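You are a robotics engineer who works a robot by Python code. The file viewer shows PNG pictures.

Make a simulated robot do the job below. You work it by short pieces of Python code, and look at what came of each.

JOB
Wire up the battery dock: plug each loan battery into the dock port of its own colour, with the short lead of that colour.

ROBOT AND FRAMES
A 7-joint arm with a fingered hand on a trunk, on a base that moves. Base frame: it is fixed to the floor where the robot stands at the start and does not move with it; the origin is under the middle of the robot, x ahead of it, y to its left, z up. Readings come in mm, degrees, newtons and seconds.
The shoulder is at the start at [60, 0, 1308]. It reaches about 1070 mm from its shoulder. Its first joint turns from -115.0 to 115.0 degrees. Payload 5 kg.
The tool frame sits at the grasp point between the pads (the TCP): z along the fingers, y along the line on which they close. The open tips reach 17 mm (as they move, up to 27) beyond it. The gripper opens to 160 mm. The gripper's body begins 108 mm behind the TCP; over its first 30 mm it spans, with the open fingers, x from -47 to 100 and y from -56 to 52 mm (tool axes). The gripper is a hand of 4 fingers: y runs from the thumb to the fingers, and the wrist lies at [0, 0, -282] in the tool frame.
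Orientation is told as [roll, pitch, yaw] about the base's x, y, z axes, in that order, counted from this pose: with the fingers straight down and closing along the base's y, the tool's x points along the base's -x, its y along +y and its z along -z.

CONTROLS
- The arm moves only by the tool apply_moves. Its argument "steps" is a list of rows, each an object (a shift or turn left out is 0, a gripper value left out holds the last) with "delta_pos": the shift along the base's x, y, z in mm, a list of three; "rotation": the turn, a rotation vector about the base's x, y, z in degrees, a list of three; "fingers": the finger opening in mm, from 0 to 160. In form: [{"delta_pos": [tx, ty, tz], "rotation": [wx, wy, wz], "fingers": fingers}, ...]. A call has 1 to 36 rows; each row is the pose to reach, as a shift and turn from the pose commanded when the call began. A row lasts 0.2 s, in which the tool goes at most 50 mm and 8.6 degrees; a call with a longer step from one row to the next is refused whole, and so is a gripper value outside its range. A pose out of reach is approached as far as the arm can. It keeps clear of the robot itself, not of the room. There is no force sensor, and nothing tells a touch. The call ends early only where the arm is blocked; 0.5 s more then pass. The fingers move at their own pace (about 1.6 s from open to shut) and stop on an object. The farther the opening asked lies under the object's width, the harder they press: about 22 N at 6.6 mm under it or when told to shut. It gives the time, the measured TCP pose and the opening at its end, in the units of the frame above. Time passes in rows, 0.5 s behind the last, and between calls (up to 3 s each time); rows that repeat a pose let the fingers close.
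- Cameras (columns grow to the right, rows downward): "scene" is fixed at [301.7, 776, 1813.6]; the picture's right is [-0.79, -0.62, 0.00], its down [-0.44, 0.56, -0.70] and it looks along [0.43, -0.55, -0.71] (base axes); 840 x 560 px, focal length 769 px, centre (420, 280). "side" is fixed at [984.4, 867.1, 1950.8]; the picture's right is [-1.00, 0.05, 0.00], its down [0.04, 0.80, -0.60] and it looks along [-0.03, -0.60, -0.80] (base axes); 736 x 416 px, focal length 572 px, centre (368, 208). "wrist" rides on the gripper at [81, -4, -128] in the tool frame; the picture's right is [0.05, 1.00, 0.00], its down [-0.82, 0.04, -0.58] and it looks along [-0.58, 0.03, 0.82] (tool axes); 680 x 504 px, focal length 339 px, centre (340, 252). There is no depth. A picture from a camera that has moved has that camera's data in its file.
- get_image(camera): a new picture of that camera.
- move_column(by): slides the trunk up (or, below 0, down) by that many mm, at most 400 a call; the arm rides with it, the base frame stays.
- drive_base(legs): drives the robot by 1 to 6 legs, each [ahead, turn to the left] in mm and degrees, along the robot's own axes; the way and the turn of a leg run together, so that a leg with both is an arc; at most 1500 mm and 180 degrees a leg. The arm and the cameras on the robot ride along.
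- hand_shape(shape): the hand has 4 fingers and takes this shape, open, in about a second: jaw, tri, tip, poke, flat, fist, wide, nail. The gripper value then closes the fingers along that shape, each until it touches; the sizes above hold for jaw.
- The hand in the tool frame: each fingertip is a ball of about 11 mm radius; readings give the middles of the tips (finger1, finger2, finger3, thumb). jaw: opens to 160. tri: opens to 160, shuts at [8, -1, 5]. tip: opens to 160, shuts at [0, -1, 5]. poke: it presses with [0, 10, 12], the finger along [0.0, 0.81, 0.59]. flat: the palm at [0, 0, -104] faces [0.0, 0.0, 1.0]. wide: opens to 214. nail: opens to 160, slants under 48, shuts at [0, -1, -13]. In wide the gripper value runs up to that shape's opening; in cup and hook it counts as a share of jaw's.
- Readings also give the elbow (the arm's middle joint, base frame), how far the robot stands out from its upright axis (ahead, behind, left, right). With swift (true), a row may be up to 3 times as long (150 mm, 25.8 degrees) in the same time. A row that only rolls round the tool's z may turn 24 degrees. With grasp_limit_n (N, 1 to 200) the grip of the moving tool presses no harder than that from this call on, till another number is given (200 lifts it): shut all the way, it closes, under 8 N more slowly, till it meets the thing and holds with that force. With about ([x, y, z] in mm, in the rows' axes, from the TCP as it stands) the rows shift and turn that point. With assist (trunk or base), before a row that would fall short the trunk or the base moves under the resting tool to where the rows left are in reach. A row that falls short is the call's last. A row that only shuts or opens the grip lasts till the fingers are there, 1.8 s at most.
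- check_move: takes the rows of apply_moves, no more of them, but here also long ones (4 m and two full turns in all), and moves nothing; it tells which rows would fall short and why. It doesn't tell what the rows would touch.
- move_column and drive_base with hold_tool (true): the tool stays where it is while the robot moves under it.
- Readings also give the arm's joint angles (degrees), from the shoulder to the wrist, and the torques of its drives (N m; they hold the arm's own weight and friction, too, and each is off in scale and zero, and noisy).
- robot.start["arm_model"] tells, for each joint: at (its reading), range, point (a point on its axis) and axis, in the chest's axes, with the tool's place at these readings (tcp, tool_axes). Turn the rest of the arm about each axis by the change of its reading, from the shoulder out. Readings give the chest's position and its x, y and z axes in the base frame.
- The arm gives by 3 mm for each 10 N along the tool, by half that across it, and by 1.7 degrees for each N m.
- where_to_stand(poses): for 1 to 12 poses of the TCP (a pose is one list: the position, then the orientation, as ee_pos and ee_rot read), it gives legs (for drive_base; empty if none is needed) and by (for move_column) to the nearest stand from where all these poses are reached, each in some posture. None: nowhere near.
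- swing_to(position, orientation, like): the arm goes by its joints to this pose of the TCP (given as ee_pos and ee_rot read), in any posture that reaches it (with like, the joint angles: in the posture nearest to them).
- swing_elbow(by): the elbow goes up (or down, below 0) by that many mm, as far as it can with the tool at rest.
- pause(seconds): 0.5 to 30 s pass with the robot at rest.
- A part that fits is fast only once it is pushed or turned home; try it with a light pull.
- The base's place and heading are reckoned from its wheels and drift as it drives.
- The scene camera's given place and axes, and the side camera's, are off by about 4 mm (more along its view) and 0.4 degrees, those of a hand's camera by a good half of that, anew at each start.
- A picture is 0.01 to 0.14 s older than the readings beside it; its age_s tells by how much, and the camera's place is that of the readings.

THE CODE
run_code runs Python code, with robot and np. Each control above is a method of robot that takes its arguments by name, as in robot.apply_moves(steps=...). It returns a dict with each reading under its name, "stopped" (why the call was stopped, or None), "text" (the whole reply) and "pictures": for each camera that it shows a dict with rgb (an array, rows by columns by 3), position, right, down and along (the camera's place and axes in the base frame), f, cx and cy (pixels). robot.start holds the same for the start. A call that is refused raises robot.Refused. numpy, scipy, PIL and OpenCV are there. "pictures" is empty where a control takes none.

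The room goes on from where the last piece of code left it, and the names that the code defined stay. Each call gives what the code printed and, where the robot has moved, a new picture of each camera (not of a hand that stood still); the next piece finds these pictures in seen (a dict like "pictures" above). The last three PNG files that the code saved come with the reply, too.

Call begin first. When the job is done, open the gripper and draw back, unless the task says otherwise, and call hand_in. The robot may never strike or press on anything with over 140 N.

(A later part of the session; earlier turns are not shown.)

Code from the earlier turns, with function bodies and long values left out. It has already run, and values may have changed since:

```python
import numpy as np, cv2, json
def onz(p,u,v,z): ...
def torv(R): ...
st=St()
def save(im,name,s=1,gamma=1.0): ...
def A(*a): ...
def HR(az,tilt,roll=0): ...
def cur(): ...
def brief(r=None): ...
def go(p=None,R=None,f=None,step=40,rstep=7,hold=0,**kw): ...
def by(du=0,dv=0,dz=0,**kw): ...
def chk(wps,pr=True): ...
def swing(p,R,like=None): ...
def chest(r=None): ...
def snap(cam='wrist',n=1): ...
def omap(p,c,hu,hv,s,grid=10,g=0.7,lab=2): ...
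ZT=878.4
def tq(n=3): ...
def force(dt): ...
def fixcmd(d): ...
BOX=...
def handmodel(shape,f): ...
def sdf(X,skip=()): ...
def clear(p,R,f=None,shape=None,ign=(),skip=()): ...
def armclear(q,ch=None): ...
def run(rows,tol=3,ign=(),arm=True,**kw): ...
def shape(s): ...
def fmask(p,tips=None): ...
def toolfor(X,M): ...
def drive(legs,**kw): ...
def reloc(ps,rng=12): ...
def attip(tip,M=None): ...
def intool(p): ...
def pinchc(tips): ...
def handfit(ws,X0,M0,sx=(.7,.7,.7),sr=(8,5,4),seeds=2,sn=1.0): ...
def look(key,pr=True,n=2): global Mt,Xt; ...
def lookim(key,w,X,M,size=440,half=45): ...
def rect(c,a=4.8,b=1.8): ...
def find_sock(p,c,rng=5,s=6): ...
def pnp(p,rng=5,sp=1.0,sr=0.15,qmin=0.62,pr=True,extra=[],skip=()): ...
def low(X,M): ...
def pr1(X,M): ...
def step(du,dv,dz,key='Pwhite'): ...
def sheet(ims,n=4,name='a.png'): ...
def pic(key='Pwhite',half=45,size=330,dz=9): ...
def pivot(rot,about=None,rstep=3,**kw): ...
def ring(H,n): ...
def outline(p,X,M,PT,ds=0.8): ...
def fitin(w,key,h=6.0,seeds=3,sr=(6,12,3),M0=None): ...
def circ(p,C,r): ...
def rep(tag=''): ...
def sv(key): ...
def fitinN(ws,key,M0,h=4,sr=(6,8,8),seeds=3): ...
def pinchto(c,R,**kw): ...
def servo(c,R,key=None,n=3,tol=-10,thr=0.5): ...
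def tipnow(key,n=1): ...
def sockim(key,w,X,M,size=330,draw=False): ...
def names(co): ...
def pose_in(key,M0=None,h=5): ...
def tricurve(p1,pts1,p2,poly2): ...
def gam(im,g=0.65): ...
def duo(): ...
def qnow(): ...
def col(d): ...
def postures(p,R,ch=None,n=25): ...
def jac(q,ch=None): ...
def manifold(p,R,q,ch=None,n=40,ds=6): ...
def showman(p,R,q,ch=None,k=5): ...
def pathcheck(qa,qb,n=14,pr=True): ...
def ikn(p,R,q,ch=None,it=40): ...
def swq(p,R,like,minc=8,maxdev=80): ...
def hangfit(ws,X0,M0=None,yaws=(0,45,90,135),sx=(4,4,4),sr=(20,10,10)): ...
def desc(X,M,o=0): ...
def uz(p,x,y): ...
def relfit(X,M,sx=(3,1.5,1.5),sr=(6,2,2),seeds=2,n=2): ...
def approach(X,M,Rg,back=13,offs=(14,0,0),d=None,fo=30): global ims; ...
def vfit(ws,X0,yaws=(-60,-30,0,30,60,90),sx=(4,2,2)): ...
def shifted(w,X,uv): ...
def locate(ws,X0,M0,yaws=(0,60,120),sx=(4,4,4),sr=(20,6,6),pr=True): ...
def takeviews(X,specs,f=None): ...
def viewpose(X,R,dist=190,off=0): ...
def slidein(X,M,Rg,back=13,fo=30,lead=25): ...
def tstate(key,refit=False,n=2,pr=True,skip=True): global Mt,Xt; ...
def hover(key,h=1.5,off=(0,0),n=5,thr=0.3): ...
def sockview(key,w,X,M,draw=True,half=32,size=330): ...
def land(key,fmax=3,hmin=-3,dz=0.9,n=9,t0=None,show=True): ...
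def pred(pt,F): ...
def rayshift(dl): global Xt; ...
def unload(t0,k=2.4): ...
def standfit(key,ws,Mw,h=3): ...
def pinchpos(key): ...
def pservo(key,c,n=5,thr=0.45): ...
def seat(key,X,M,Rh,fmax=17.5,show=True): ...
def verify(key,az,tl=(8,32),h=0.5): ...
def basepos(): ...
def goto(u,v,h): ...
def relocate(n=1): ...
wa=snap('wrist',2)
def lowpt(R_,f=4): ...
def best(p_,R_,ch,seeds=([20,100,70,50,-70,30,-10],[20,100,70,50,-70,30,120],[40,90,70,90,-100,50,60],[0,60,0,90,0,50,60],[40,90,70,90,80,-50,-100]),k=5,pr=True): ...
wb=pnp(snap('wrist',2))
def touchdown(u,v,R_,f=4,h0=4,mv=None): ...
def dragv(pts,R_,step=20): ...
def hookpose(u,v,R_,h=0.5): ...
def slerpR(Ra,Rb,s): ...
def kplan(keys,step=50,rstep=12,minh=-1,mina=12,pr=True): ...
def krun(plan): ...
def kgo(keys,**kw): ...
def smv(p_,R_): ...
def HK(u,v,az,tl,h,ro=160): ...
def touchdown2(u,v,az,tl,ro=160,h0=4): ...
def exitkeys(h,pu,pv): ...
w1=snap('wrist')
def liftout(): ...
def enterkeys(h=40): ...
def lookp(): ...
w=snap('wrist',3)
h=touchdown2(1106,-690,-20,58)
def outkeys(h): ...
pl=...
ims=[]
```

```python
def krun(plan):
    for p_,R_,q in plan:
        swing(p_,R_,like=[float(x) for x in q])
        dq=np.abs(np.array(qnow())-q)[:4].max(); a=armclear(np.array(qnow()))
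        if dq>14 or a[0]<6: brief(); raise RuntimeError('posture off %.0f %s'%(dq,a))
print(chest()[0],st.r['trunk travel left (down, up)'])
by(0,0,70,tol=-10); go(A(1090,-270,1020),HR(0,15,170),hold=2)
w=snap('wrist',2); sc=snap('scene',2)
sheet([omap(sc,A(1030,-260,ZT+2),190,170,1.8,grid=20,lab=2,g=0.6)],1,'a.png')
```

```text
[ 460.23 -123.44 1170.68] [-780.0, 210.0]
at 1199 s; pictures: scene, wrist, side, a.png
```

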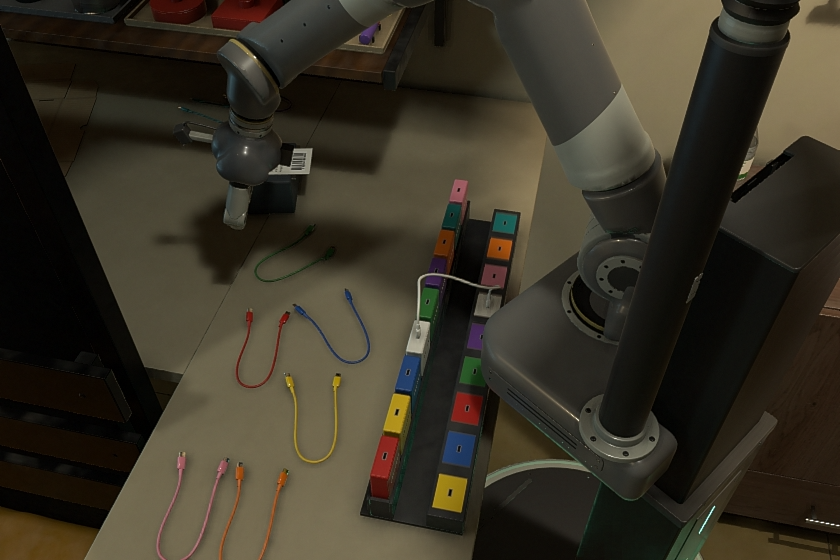

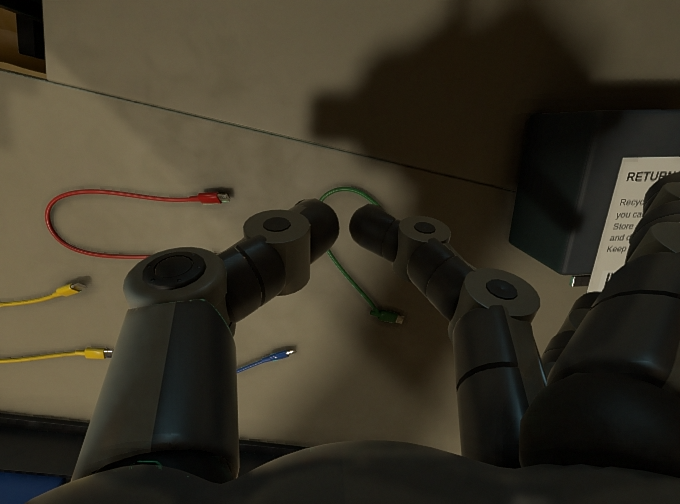

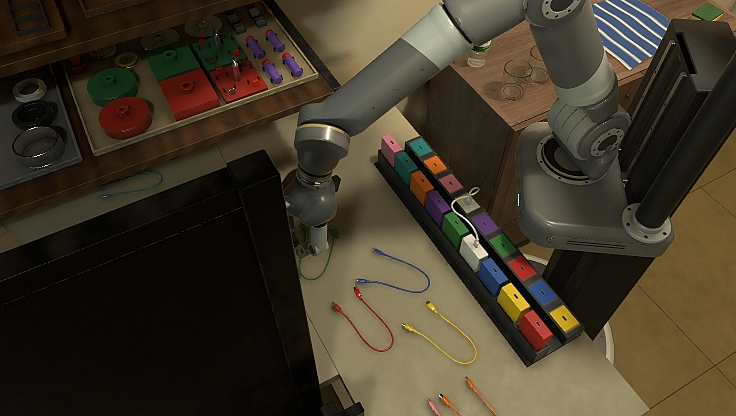

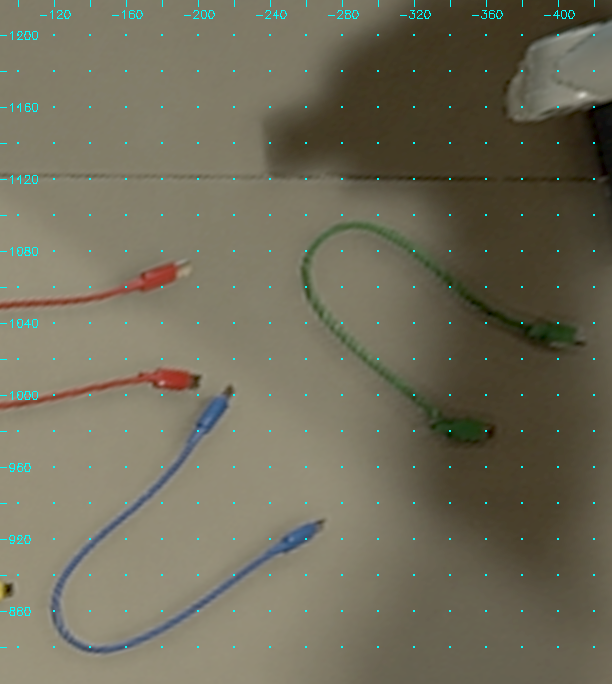

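```python
Rg_=HR(-55,8,180)
go(A(1070,-290,990),Rg_)
dragv([(1064,-290),(1140,-238),(1195,-140)],Rg_)
go(A(1050,-230,990),HR(-15,20,165)); print(chest()[0]); brief()
if chest()[0][2]<1185: col(1190-chest()[0][2])
deep=[(*HK(1020,-660,-20,55,30),[66,85,72,105,62,-30,-55]),(*HK(1120,-690,-18,62,22),[58,98,82,90,64,-26,-72]),(*HK(1220,-700,-15,64,18),[42,106,96,66,76,-26,-100]),(*HK(1296,-708,-15,65,16),[29,108,103,45,92,-26,-122])]
pl=kplan(enterkeys()+deep)
for x in pl[-9:]: print(np.round(x[0]),np.round(x[2]),armclear(x[2]),clear(x[0],x[1],4,ign=()))
```

```text
touch at h -3.2 F [0.5 0.2 4.7]
[ 461.88 -121.92 1170.18]
t 1220.3 at [1049.4 -228.6  990.8] err [-0.6  1.4  0.8] rerr [-0.3 -0.5  0.2] gap 3.3 q [-41  19 -13 120  -3  24  75] elb [ 670. -148. 1521.] 
t 1221.7 at [1050.6 -231.1  989.7] err [ 0.6 -1.1 -0.3] rerr [-0.1 -0.2 -0.1] gap 3.3 q [-39  21 -11 121  -3  22  77] elb [ 682. -152. 1537.] 
plan 21 hand (20.0, 'th', 'table2', array([1291., -721.,  914.])) arm (39.4, 8, 'bats', array([1291., -721.,  914.])) q end [  31.  108.  102.   47.   90.  -25. -120.]
[1005. -667.  929.] [ 74.  85.  73. 108.  58. -27. -56.] (64.1, 18, 'shelf') (30.0, 'thnail', 'table')
[1042. -679.  926.] [ 71.  91.  76. 102.  58. -28. -61.] (48.3, 18, 'shelf') (27.3, 'thnail', 'table')
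[1078. -691.  923.] [ 67.  95.  78.  96.  59. -27. -67.] (41.6, 18, 'shelf') (24.7, 'thnail', 'table')
[1114. -703.  920.] [ 62. 100.  81.  89.  60. -25. -73.] (46.5, 18, 'shelf') (22.0, 'th', 'table')
[1148. -707.  918.] [ 58. 103.  85.  83.  65. -26. -82.] (45.7, 17, 'shelf') (20.7, 'th', 'table2')
[1181. -710.  917.] [ 52. 106.  90.  76.  70. -27. -91.] (48.6, 16, 'shelf') (19.3, 'th', 'table2')
[1215. -713.  916.] [  47.  108.   94.   68.   76.  -27. -100.] (49.6, 16, 'shelf') (18.0, 'th', 'table2')
[1253. -717.  915.] [  40.  108.   97.   59.   81.  -26. -108.] (46.9, 15, 'shelf') (17.0, 'th', 'table2')
[1291. -721.  914.] [  31.  108.  102.   47.   90.  -25. -120.] (39.4, 8, 'bats') (16.0, 'th', 'table2')
at 1222 s; pictures: scene, wrist, side
```

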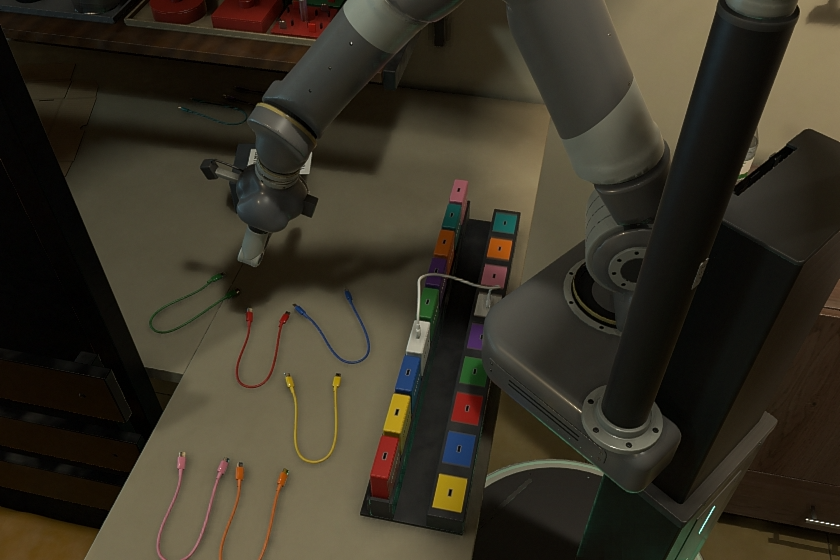

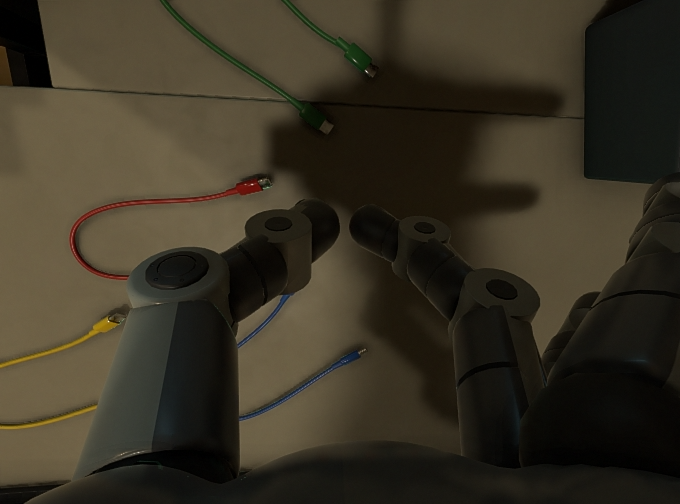

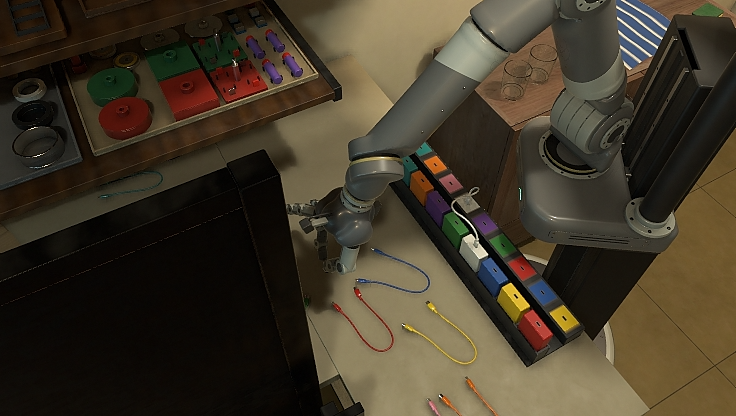

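```python
krun(pl[:-1]); brief(); print(chest()[0]); w=snap('wrist',4)
save(omap(w,A(1300,-740,ZT+2),170,150,2.4,grid=20,lab=2,g=0.4),'a.png')
```

```text
Traceback (most recent call last):
  File "code159", line 1, in <module>
    krun(pl[:-1]); brief(); print(chest()[0]); w=snap('wrist',4)
    ~~~~^^^^^^^^^
  File "code157", line 3, in krun
    swing(p_,R_,like=[float(x) for x in q])
    ~~~~~^^^^^^^^^^^^^^^^^^^^^^^^^^^^^^^^^^
Refused: it found no way there; nothing moved
at 1244 s; pictures: scene, wrist, side
```

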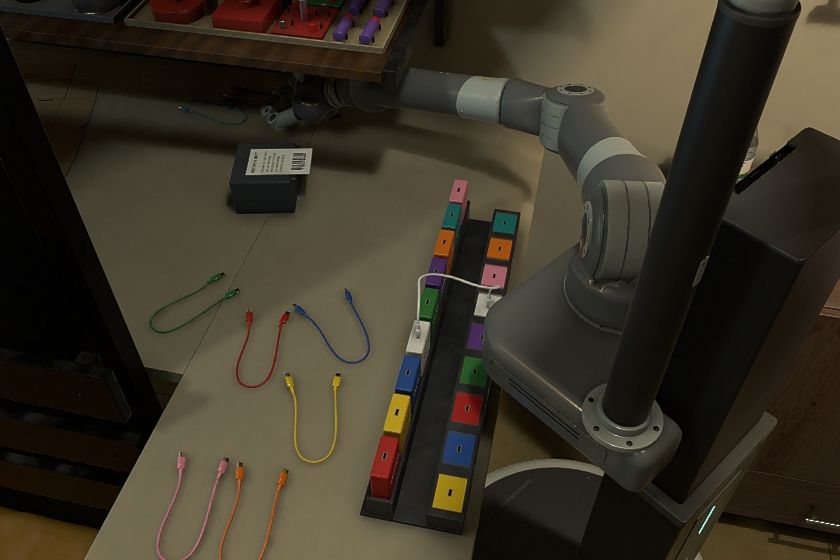

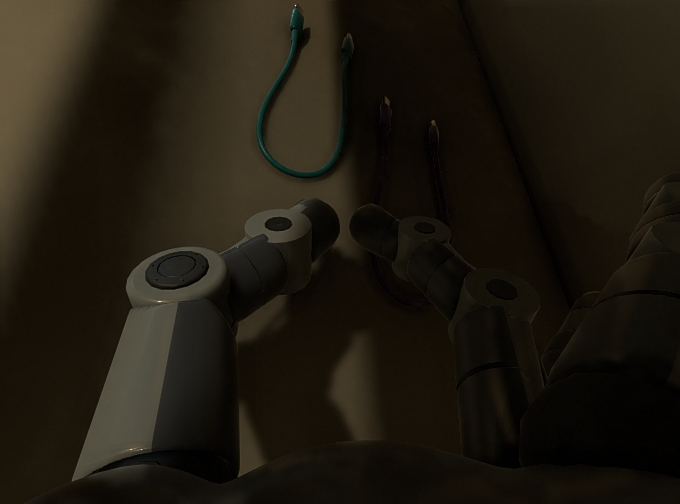

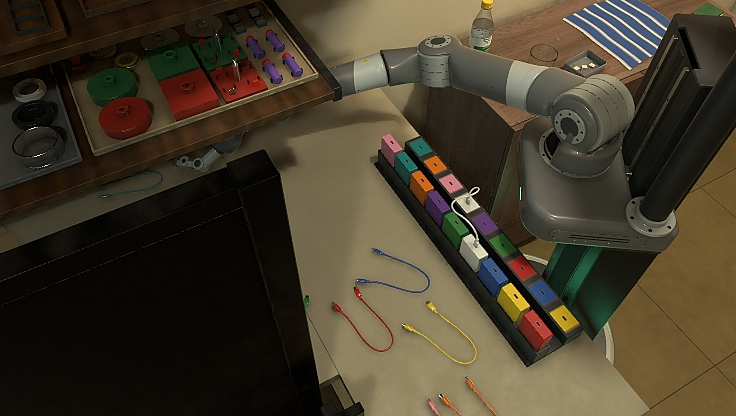

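```python
brief(); print(chest()[0], armclear(np.array(qnow())))
w=snap('wrist',4)
save(omap(w,A(1310,-740,ZT+2),150,130,2.4,grid=20,lab=2,g=0.4),'a.png')
def creep(p_,R_,step=20,mina=15,**kw):
    pa,Ra=cur(); n=int(max(1,np.ceil(np.linalg.norm(p_-pa)/step),np.ceil(np.linalg.norm(torv(R_@Ra.T))/4)))
    for i in range(1,n+1):
        go(pa+(p_-pa)*i/n,slerpR(Ra,R_,i/n),tol=-10,arm=False,**kw)
        a=armclear(np.array(qnow()))
        if a[0]<mina or chest()[0][2]<1160: brief(); raise RuntimeError('arm near %s chest %.0f'%(a,chest()[0][2]))
    brief(); print(a,chest()[0][2])
print(chk([HK(1296,-708,-15,65,16)]))
creep(*HK(1260,-705,-15,65,17))
```

```text
t 1244.1 at [1214.4 -713.1  916.4] err [-0.3  0.4  0.8] rerr [-0.2  0.2 -0. ] gap 3.3 q [ 47 104  88  68  77 -22 -98] elb [ 599. -522. 1094.] 
[ 460.41 -123.3  1190.78] (45.0, 16, 'shelf')
every row is in reach
True
t 1246.0 at [1255.3 -718.2  915.4] err [0.7 0.2 0.9] rerr [-0.2  0.  -0. ] gap 3.3 q [  39  104   89   58   86  -19 -108] elb [ 647. -510. 1101.] 
(40.0, 14, 'shelf') 1190.779905137049
at 1246 s; pictures: scene, wrist, side, a.png
```

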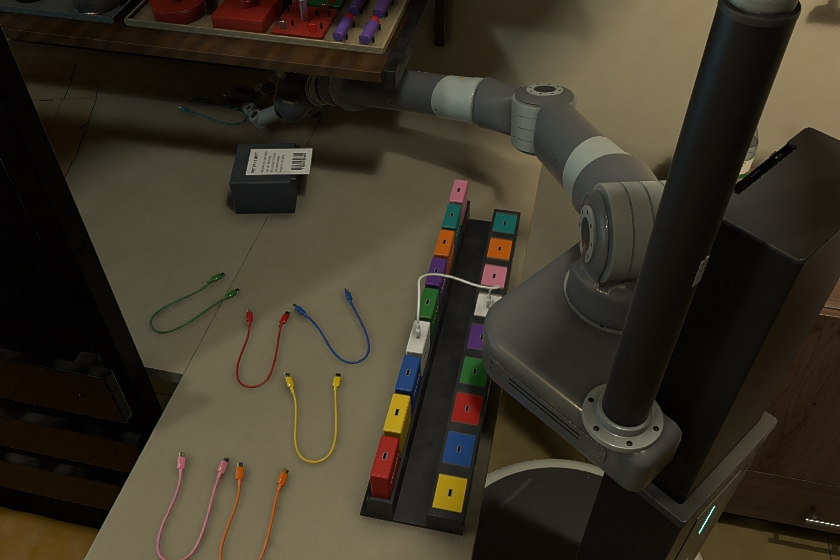

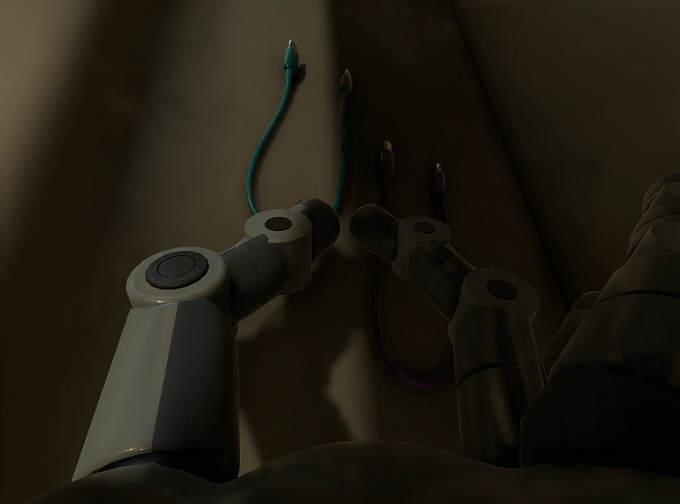

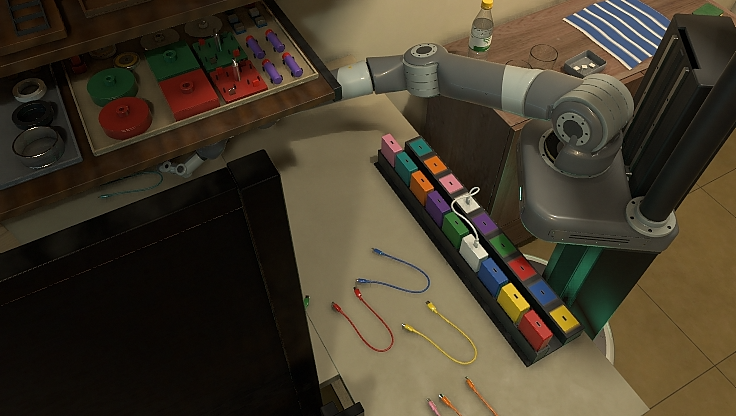

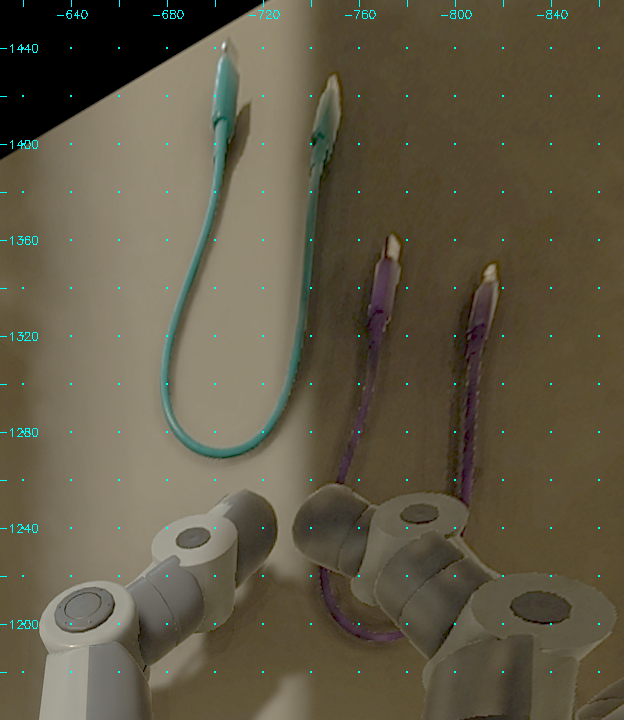

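```python
def touchdown3(u,v,az,tl,ro=160,h0=5):
    creep(*HK(u,v,az,tl,14,ro)); go(*HK(u,v,az,tl,h0,ro),tol=-10,hold=1,arm=False); t0=tq(3); h=h0
    for i in range(9):
        h-=1.2; go(*HK(u,v,az,tl,h,ro),tol=-10,hold=1,arm=False); F=force(tq(3)-t0)
        if F[2]>1.8: break
    print('touch at h %.1f F'%h,np.round(F,1)); return h+F[2]/2.5
h=touchdown3(1299,-704,-15,65)
creep(*HK(1200,-690,-15,64,h-0.3))
ims=[]; lookp()
pl=kplan([(*HK(1110,-672,-18,61,h-0.3),[58,98,82,90,62,-26,-72]),(*HK(1060,-640,-18,56,h-0.3),[66,86,74,104,56,-26,-54])]+outkeys(h-0.3)[:4]+[(*HK(1050,-250,-15,28,h-0.3),[-25,35,0,120,5,-5,78])])
krun(pl[:4]); lookp(); krun(pl[4:9]); lookp(); brief()
sheet(ims,3,'b.png')
```

```text
t 1247.5 at [1292.7 -719.4  912.1] err [-0.9 -1.9  0.6] rerr [-0.2 -0.1 -0.2] gap 3.3 q [  31  106   95   47   94  -21 -120] elb [ 693. -487. 1089.] 
(35.9, 13, 'shelf') 1190.3799051370493
touch at h 0.2 F [ 0.5 -0.4  2.8]
t 1259.6 at [1193.5 -703.3  900.1] err [-1.2  0.2  1.5] rerr [-0.1 -0.1 -0.2] gap 4.6 q [ 50 106  87  73  70 -22 -92] elb [ 576. -525. 1083.] 
(61.6, 16, 'shelf') 1190.8799051370493
plan 16 hand (1.4, 'f1', 'printer', array([1036., -287.,  902.])) arm (53.3, 18, 'archW', array([ 997., -390.,  900.])) q end [-30.  31.  -5. 128.   4.  -7.  76.]
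t 1269.3 at [ 978.7 -509.1  903.7] err [ 0.1 -0.6  2. ] rerr [ 0.1 -0.2 -0.1] gap 4.6 q [ 63  64  59 128  36 -36  -5] elb [ 492. -515. 1350.]
at 1269 s; pictures: scene, wrist, side, b.png
```

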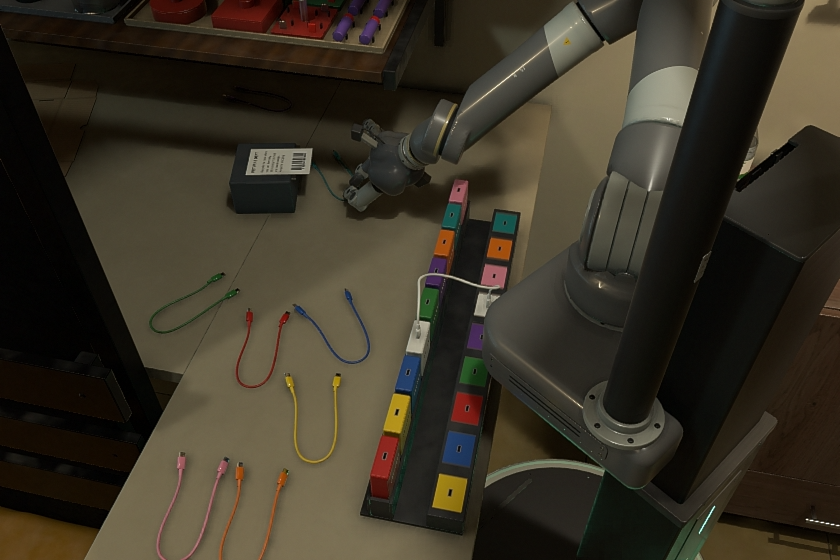

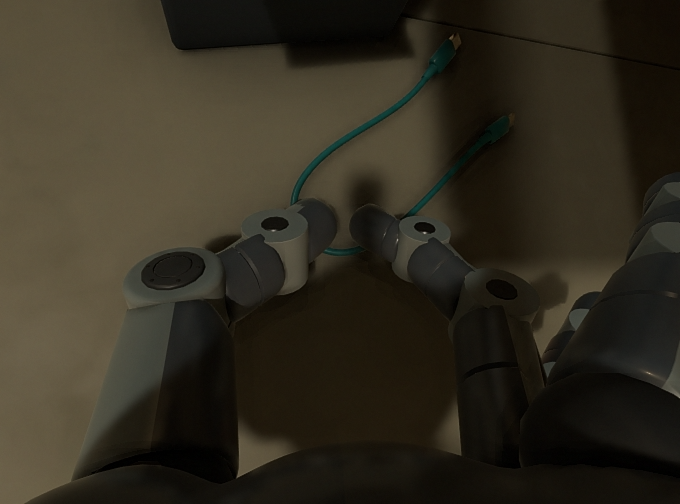

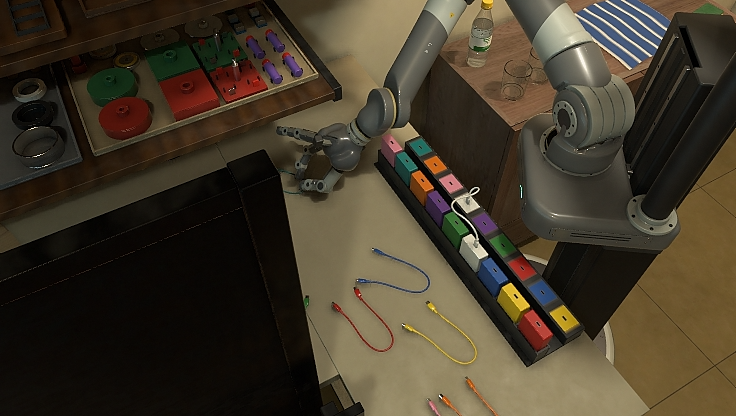

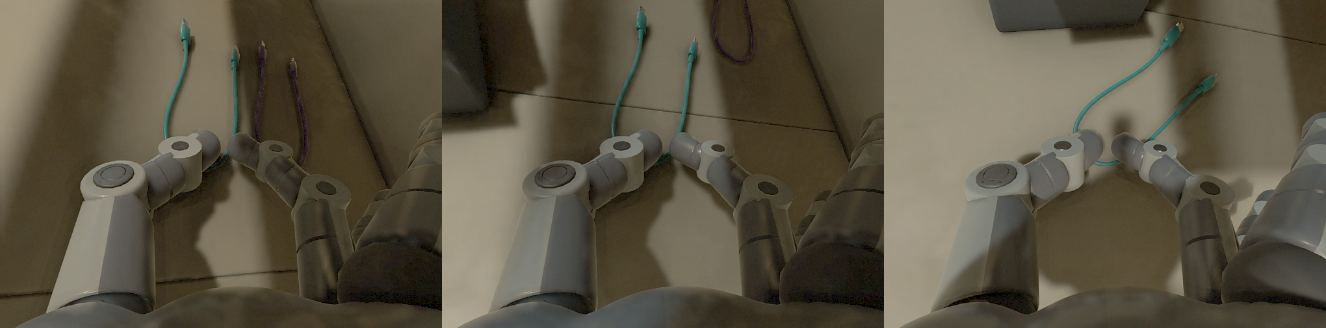

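```python
krun(pl[9:]); liftout()
for az,tl,ro in [(-30,64,145),(-35,64,140),(-40,64,140),(-40,64,150),(-45,62,150)]:
    p_,R_=HK(1222,-765,az,tl,25,ro); hm=handmodel('tip',4); dd=-(hm[0][:,:3]@R_.T)[:,2]+hm[0][:,3]
    q,e=ikn(p_,R_,[41,111,100,60,57,-32,-95])
    print(az,tl,ro,clear(p_,R_,4),hm[1][int(np.argmax(dd))],np.round(hm[0][np.argmax(dd)]),np.round(dd.max()+lowpt(R_)[2],1),np.round(q),round(e,4),armclear(q))
print(st.r['fingertips'])
```

```text
-30 64 145 (-4.4, 'f3nail', 'wall') th [  0. -15.   4.  12.] 0.0 [ 42. 111. 102.  63.  49. -34. -88.] 0.0001 (41.3, 15, 'shelf')
-35 64 140 (3.1, 'f3nail', 'wall') th [  0. -15.   4.  12.] 0.0 [ 40. 113. 103.  64.  40. -39. -81.] 0.0 (41.9, 15, 'shelf')
-40 64 140 (9.3, 'f3nail', 'wall') th [  0. -15.   4.  12.] 0.0 [ 39. 114. 106.  65.  33. -46. -72.] 0.0 (31.4, 11, 'bats')
-40 64 150 (8.5, 'f3nail', 'wall') th [  0. -15.   4.  12.] 0.0 [ 38. 117. 110.  65.  32. -46. -65.] 0.0 (21.2, 11, 'bats')
-45 62 150 (15.8, 'f3nail', 'wall') th [  0. -15.   4.  12.] 0.0 [ 35. 117. 111.  65.  30. -54. -59.] 0.0001 (16.3, 11, 'bats')
[[29.9, 125.3, -14.5], [0.1, 13.2, 5.2], [-30.2, 123.9, -14.1], [-0.5, -14.1, 3.7]]
at 1282 s; pictures: scene, wrist, side
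```

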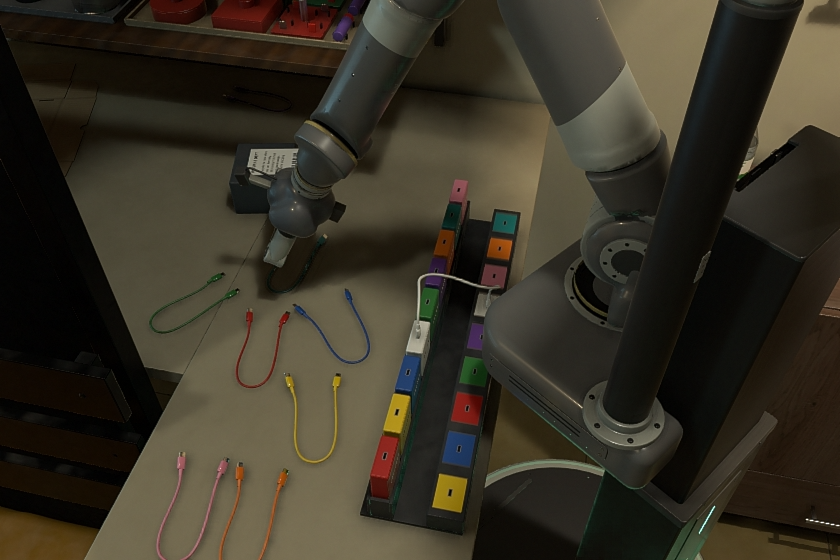

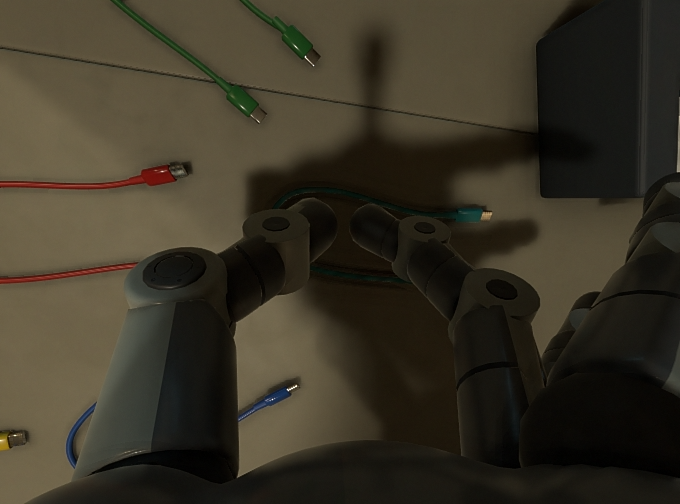

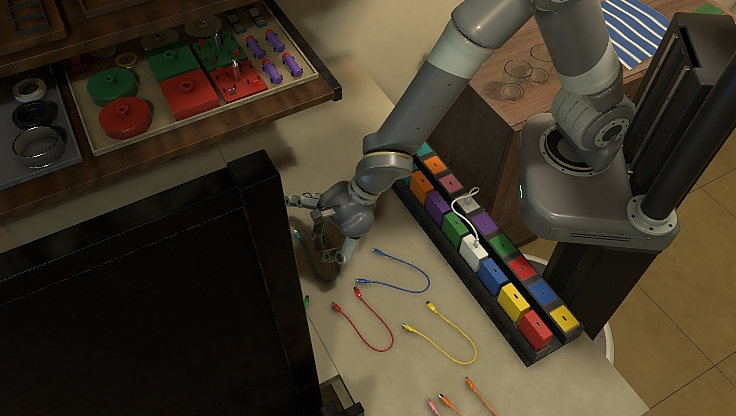

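```python
go(f=0,hold=4,grasp_limit_n=4)
pl=kplan(enterkeys()[1:]+[(*HK(1020,-660,-22,55,30),[66,85,72,105,62,-30,-55]),(*HK(1110,-715,-32,61,22,150),[56,104,86,88,50,-36,-66]),(*HK(1170,-748,-38,64,17,142),[46,112,98,74,38,-42,-72])])
krun(pl); brief(); print(st.r['fingertips'],chest()[0])
w=snap('wrist',4)
save(omap(w,A(1260,-790,ZT+2),120,120,2.4,grid=20,lab=2,g=0.35),'a.png')
```

```text
plan 16 hand (16.4, 'wrist', 'shelf', array([1060., -700.,  926.])) arm (32.2, 18, 'shelf', array([1082., -713.,  925.])) q end [ 50. 115.  99.  78.  34. -47. -67.]
Traceback (most recent call last):
  File "code163", line 3, in <module>
    krun(pl); brief(); print(st.r['fingertips'],chest()[0])
    ~~~~^^^^
  File "code157", line 3, in krun
    swing(p_,R_,like=[float(x) for x in q])
    ~~~~~^^^^^^^^^^^^^^^^^^^^^^^^^^^^^^^^^^
Refused: it found no way there; nothing moved
at 1302 s; pictures: scene, wrist, side
```

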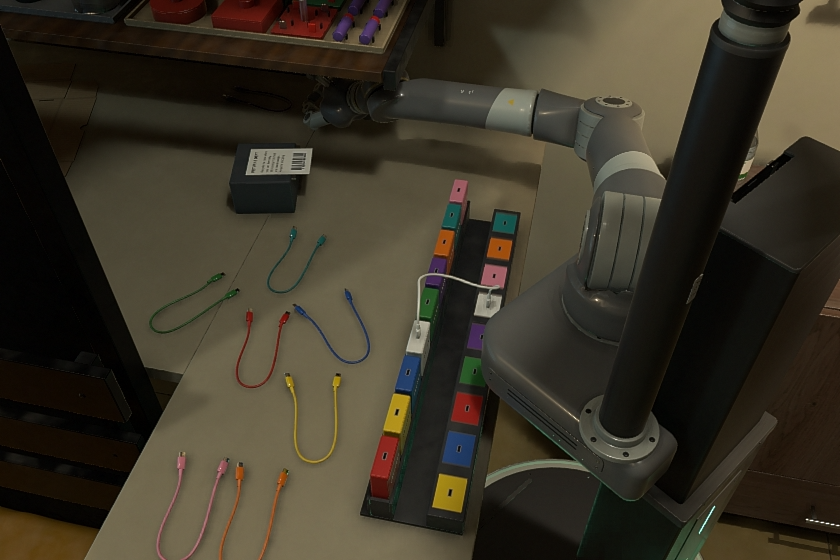

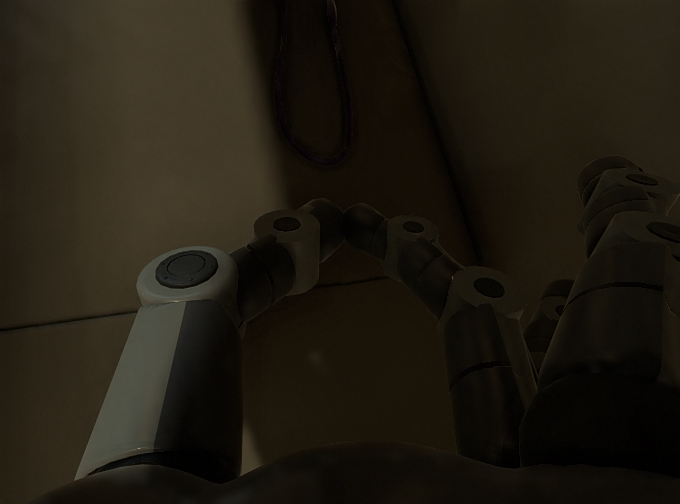

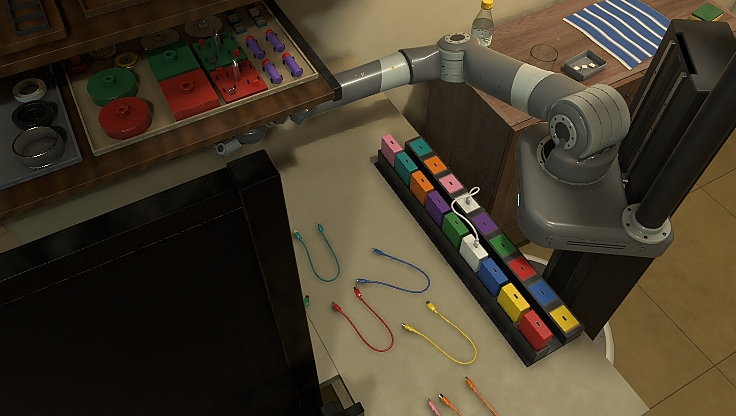

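```python
brief(); print(st.r['fingertips'],chest()[0])
w=snap('wrist',4)
save(omap(w,A(1250,-790,ZT+2),110,120,2.4,grid=20,lab=2,g=0.35),'a.png')
creep(*HK(1180,-755,-38,64,17,142))
h=touchdown3(1219,-768,-38,64,142)
creep(*HK(1100,-735,-30,61,h-0.3,148))
ims=[]; lookp(); sheet(ims,3,'b.png')
```

```text
t 1302.2 at [1133.  -741.5  918.9] err [ 0.2  0.4 -1.1] rerr [ 0.1 -0.1  0.2] gap 0.2 q [ 56 104  89  87  41 -46 -58] elb [ 537. -533. 1072.] 
[[29.9, 105.4, -1.1], [-0.4, 8.4, 6.9], [-29.5, 112.8, -5.3], [0.0, -10.4, 3.7]] [ 460.99 -121.92 1169.98]
t 1304.2 at [1171.7 -764.9  918.2] err [-1.  -0.3 -0.1] rerr [ 0.1  0.  -0.1] gap 0.2 q [ 49 104  90  77  37 -44 -58] elb [ 588. -526. 1074.] 
(46.9, 16, 'shelf') 1171.179905137049
t 1306.4 at [1210.  -776.7  916. ] err [-1.7  0.9  0.7] rerr [0.1 0.  0. ] gap 0.2 q [ 42 103  90  67  39 -39 -60] elb [ 632. -517. 1087.] 
(40.4, 15, 'shelf') 1170.3799051370493
touch at h -1.0 F [ 1.4 -0.9  2.4]
t 1321.4 at [1093.4 -745.6  901.3] err [-0.2  0.7  1.5] rerr [ 0.2 -0.2  0. ] gap 0.2 q [ 63 102  85  90  47 -37 -66] elb [ 497. -536. 1083.] 
(60.0, 18, 'shelf') 1170.779905137049
at 1321 s; pictures: scene, wrist, side, a.png, b.png
```

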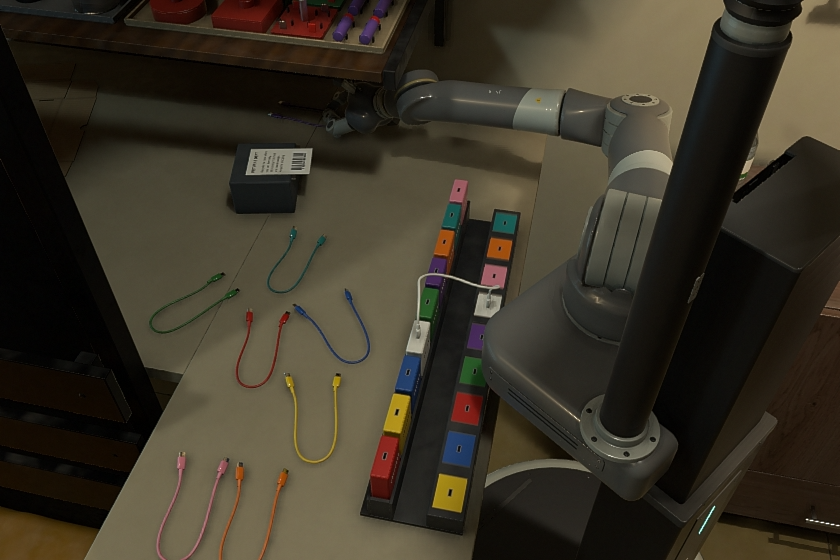

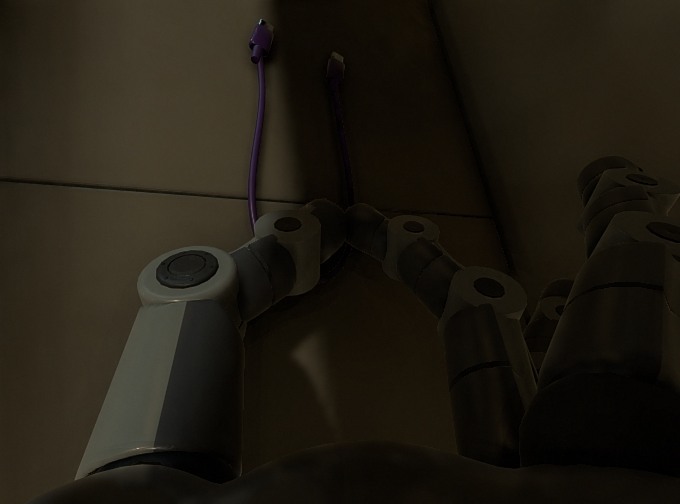

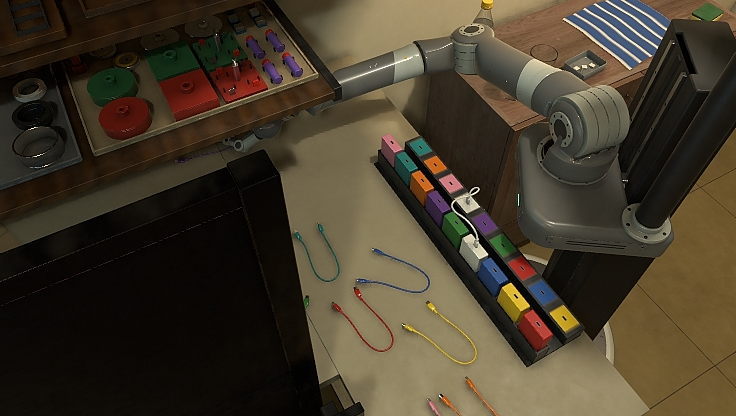

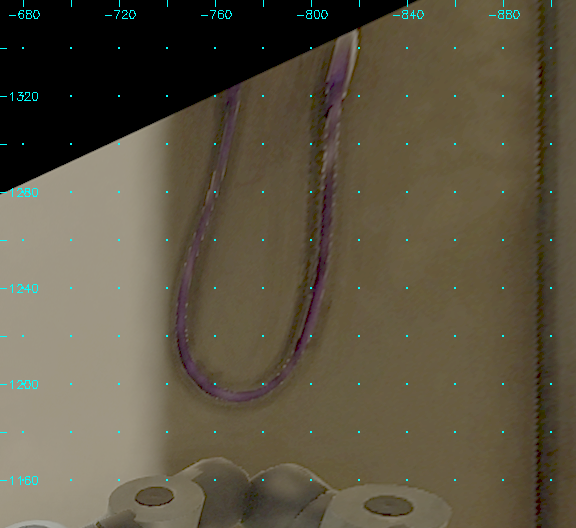

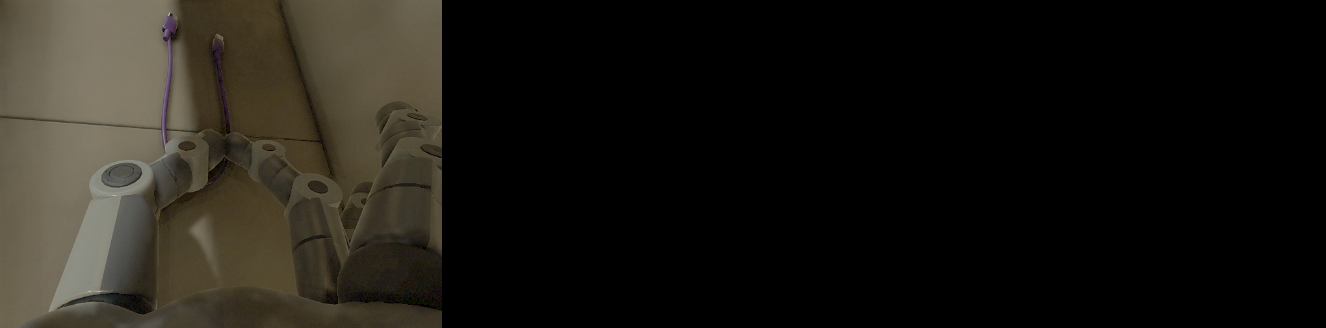

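```python
hh=h-0.3
pl=kplan([(*HK(1020,-730,-28,55,hh,152),[66,86,72,100,52,-34,-55]),(*HK(920,-735,-28,45,hh,156),[68,64,58,112,50,-30,-30]),(*HK(820,-735,-28,32,hh,160),[64,48,42,118,40,-14,-10]),(*HK(765,-680,-20,20,hh,163),[58,38,30,122,20,0,10]),(*HK(755,-560,-5,10,hh,166),[45,28,15,132,0,10,20])])
krun(pl); brief()
p_,R_=cur(); kgo([(p_+A(0,-6,4),R_,None),(p_+A(0,-12,55),R_,None)],pr=False)
by(0,0,90); col(1330-chest()[0][2])
```

```text
plan 11 hand (-1.0, 'thnail', 'table', array([ 879., -741.,  897.])) arm (56.3, 18, 'shelf', array([1066., -742.,  902.])) q end [ 44.  30.  18. 120.  -8.  31.   9.]
t 1333.7 at [ 758.  -573.   900.6] err [-0.6  0.2 -0.1] rerr [-0.1 -0.   0. ] gap 0.2 q [ 43  30  16 120  -6  29   8] elb [ 568. -378. 1492.] 
t 1340.5 at [ 760.1 -586.4 1044.6] err [ 1.6 -1.2 -1.1] rerr [-0.1 -0.   0. ] gap 0.2 q [ 42  32  15 118  -5  30   6] elb [ 570. -384. 1637.]
at 1341 s; pictures: scene, wrist, side
```

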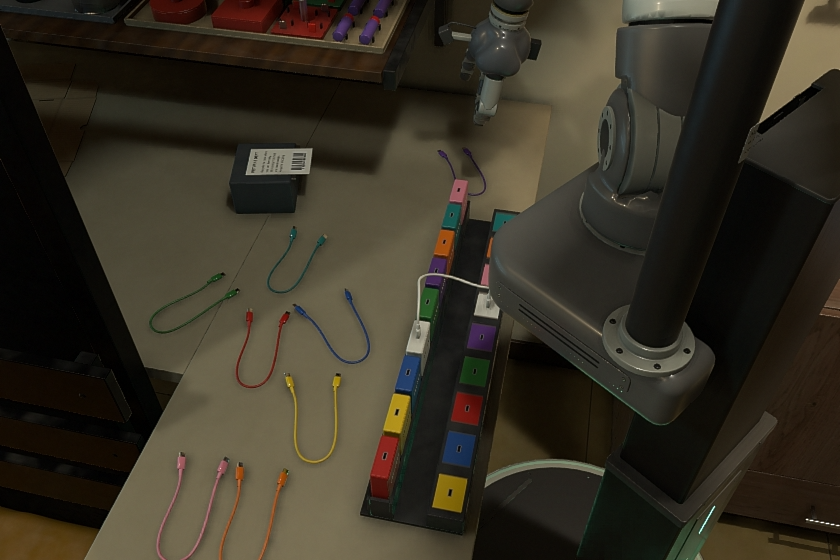

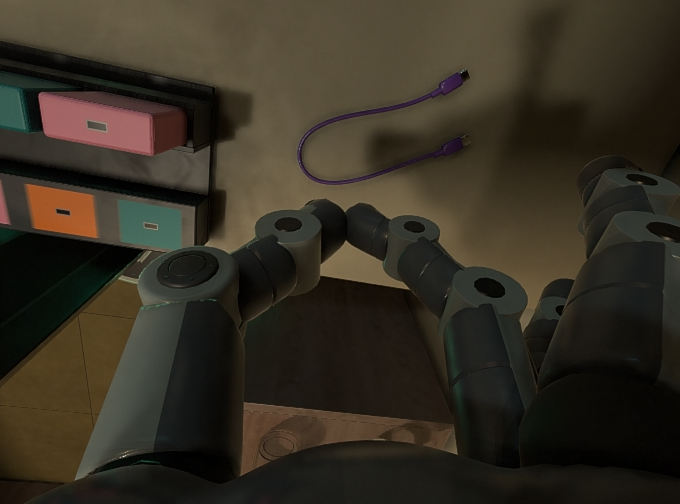

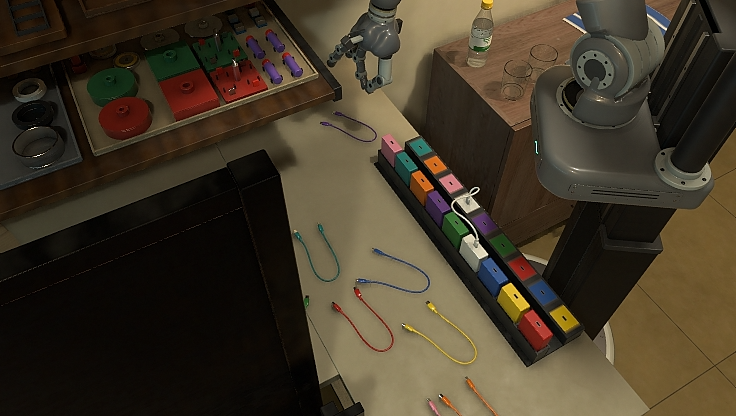

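```python
sc=snap('scene'); print(np.round(onz(sc,735,252,812)),np.round(onz(sc,795,250,812)),np.round(onz(sc,727,192,812)))
go(A(780,-420,1130),HR(-180,0)); go(A(880,-260,1150),HR(-110,0),f=60); go(A(900,-230,1150),HR(-35,0)); brief()
goto(320,-100,0)
go(A(790,-230,1130),HR(0,0),hold=2); wa=snap('wrist',2)
go(A(790,-30,1130),HR(0,0),hold=2); wb=snap('wrist',2)
reloc([wa,wb]); swing(*cur(),like=qnow()); brief(); print(basepos())
shape('nail'); go(f=60)
go(A(975,-190,985),HR(-90,0),hold=3); w1=snap('wrist',3)
save(omap(w1,A(975,-170,ZT+3),130,150,3.6,grid=20,lab=2,g=0.6),'a.png')
```

```text
[ 262. -572.  812.] [ 151. -600.  812.] [ 266. -751.  812.]
Traceback (most recent call last):
  File "code166", line 2, in <module>
    go(A(780,-420,1130),HR(-180,0)); go(A(880,-260,1150),HR(-110,0),f=60); go(A(900,-230,1150),HR(-35,0)); brief()
                                     ~~^^^^^^^^^^^^^^^^^^^^^^^^^^^^^^^^^^
RuntimeError: would touch (-7.1, 'f1', 'shelf') at row 2 [ 810. -372. 1136.]
at 1342 s; pictures: scene, wrist, side
```

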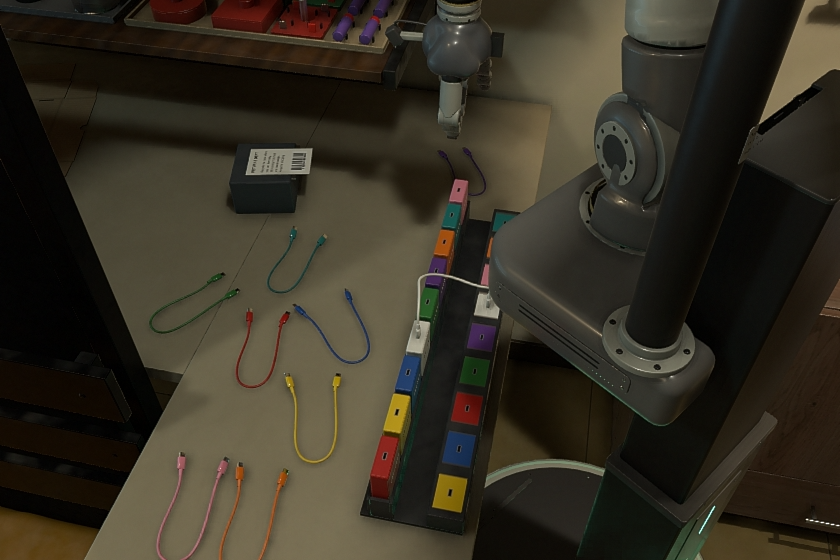

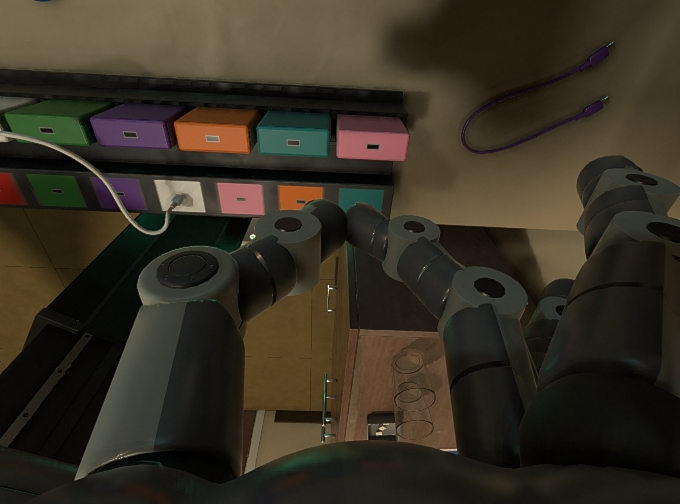

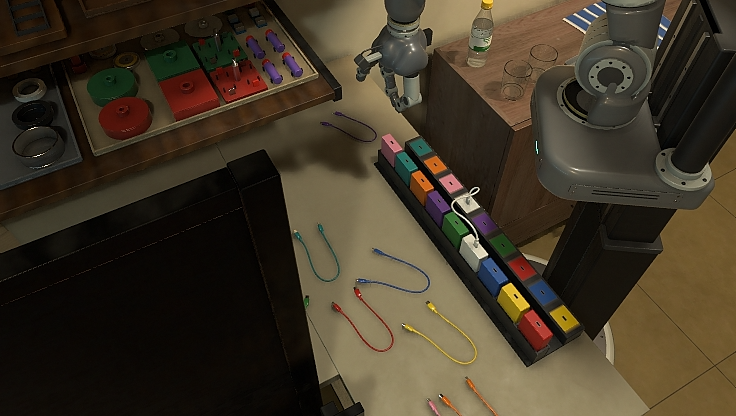

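```python
BOX['bottle']=(100,330,-850,-522,800,1025)
go(A(800,-330,1130),HR(-180,0)); go(A(880,-230,1150),HR(-180,0)); go(A(900,-220,1150),HR(-35,0),f=60); brief()
goto(320,-100,0)
go(A(790,-230,1130),HR(0,0),hold=2); wa=snap('wrist',2)
go(A(790,-30,1130),HR(0,0),hold=2); wb=snap('wrist',2)
reloc([wa,wb]); swing(*cur(),like=qnow()); brief(); print(basepos())
shape('nail'); go(f=60)
go(A(975,-190,1100),HR(-90,0)); go(A(975,-190,985),HR(-90,0),hold=3); w1=snap('wrist',3)
save(omap(w1,A(975,-170,ZT+3),130,150,3.6,grid=20,lab=2,g=0.6),'a.png')
```

```text
t 1349.0 at [ 898.  -218.3 1149.8] err [-2.   1.7 -0.2] rerr [ 0.1 -0.2  0.4] gap 60.1 q [ 12  13  41 129 -26  48 -65] elb [ 609. -225. 1698.] 
legs [[   0.   26.]
 [-143.    0.]
 [   0.    9.]]
base [316. -97.] -1.1 
(array([318.96, -99.34]), np.float64(-0.8565170322758312))
pnp [-0.    0.01 -0.01 -0.    0.    0.  ] n 7 good 7 med 0.02
pnp [ 0.    0.03  0.   -0.   -0.    0.  ] n 5 good 5 med 0.02
reloc yaw 0.35 shift [3.47 2.77 0.2 ]
t 1358.5 at [ 793.   -25.5 1129.1] err [ 0.2  1.2 -0.9] rerr [ 0.2 -0.1 -0.2] gap 59.9 q [ 19  18  32 126 -27  47 -79] elb [ 527. -127. 1687.] 
(array([322.18, -99.02]), np.float64(-0.508921873141555))
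at 1367 s; pictures: scene, wrist, side, a.png
```

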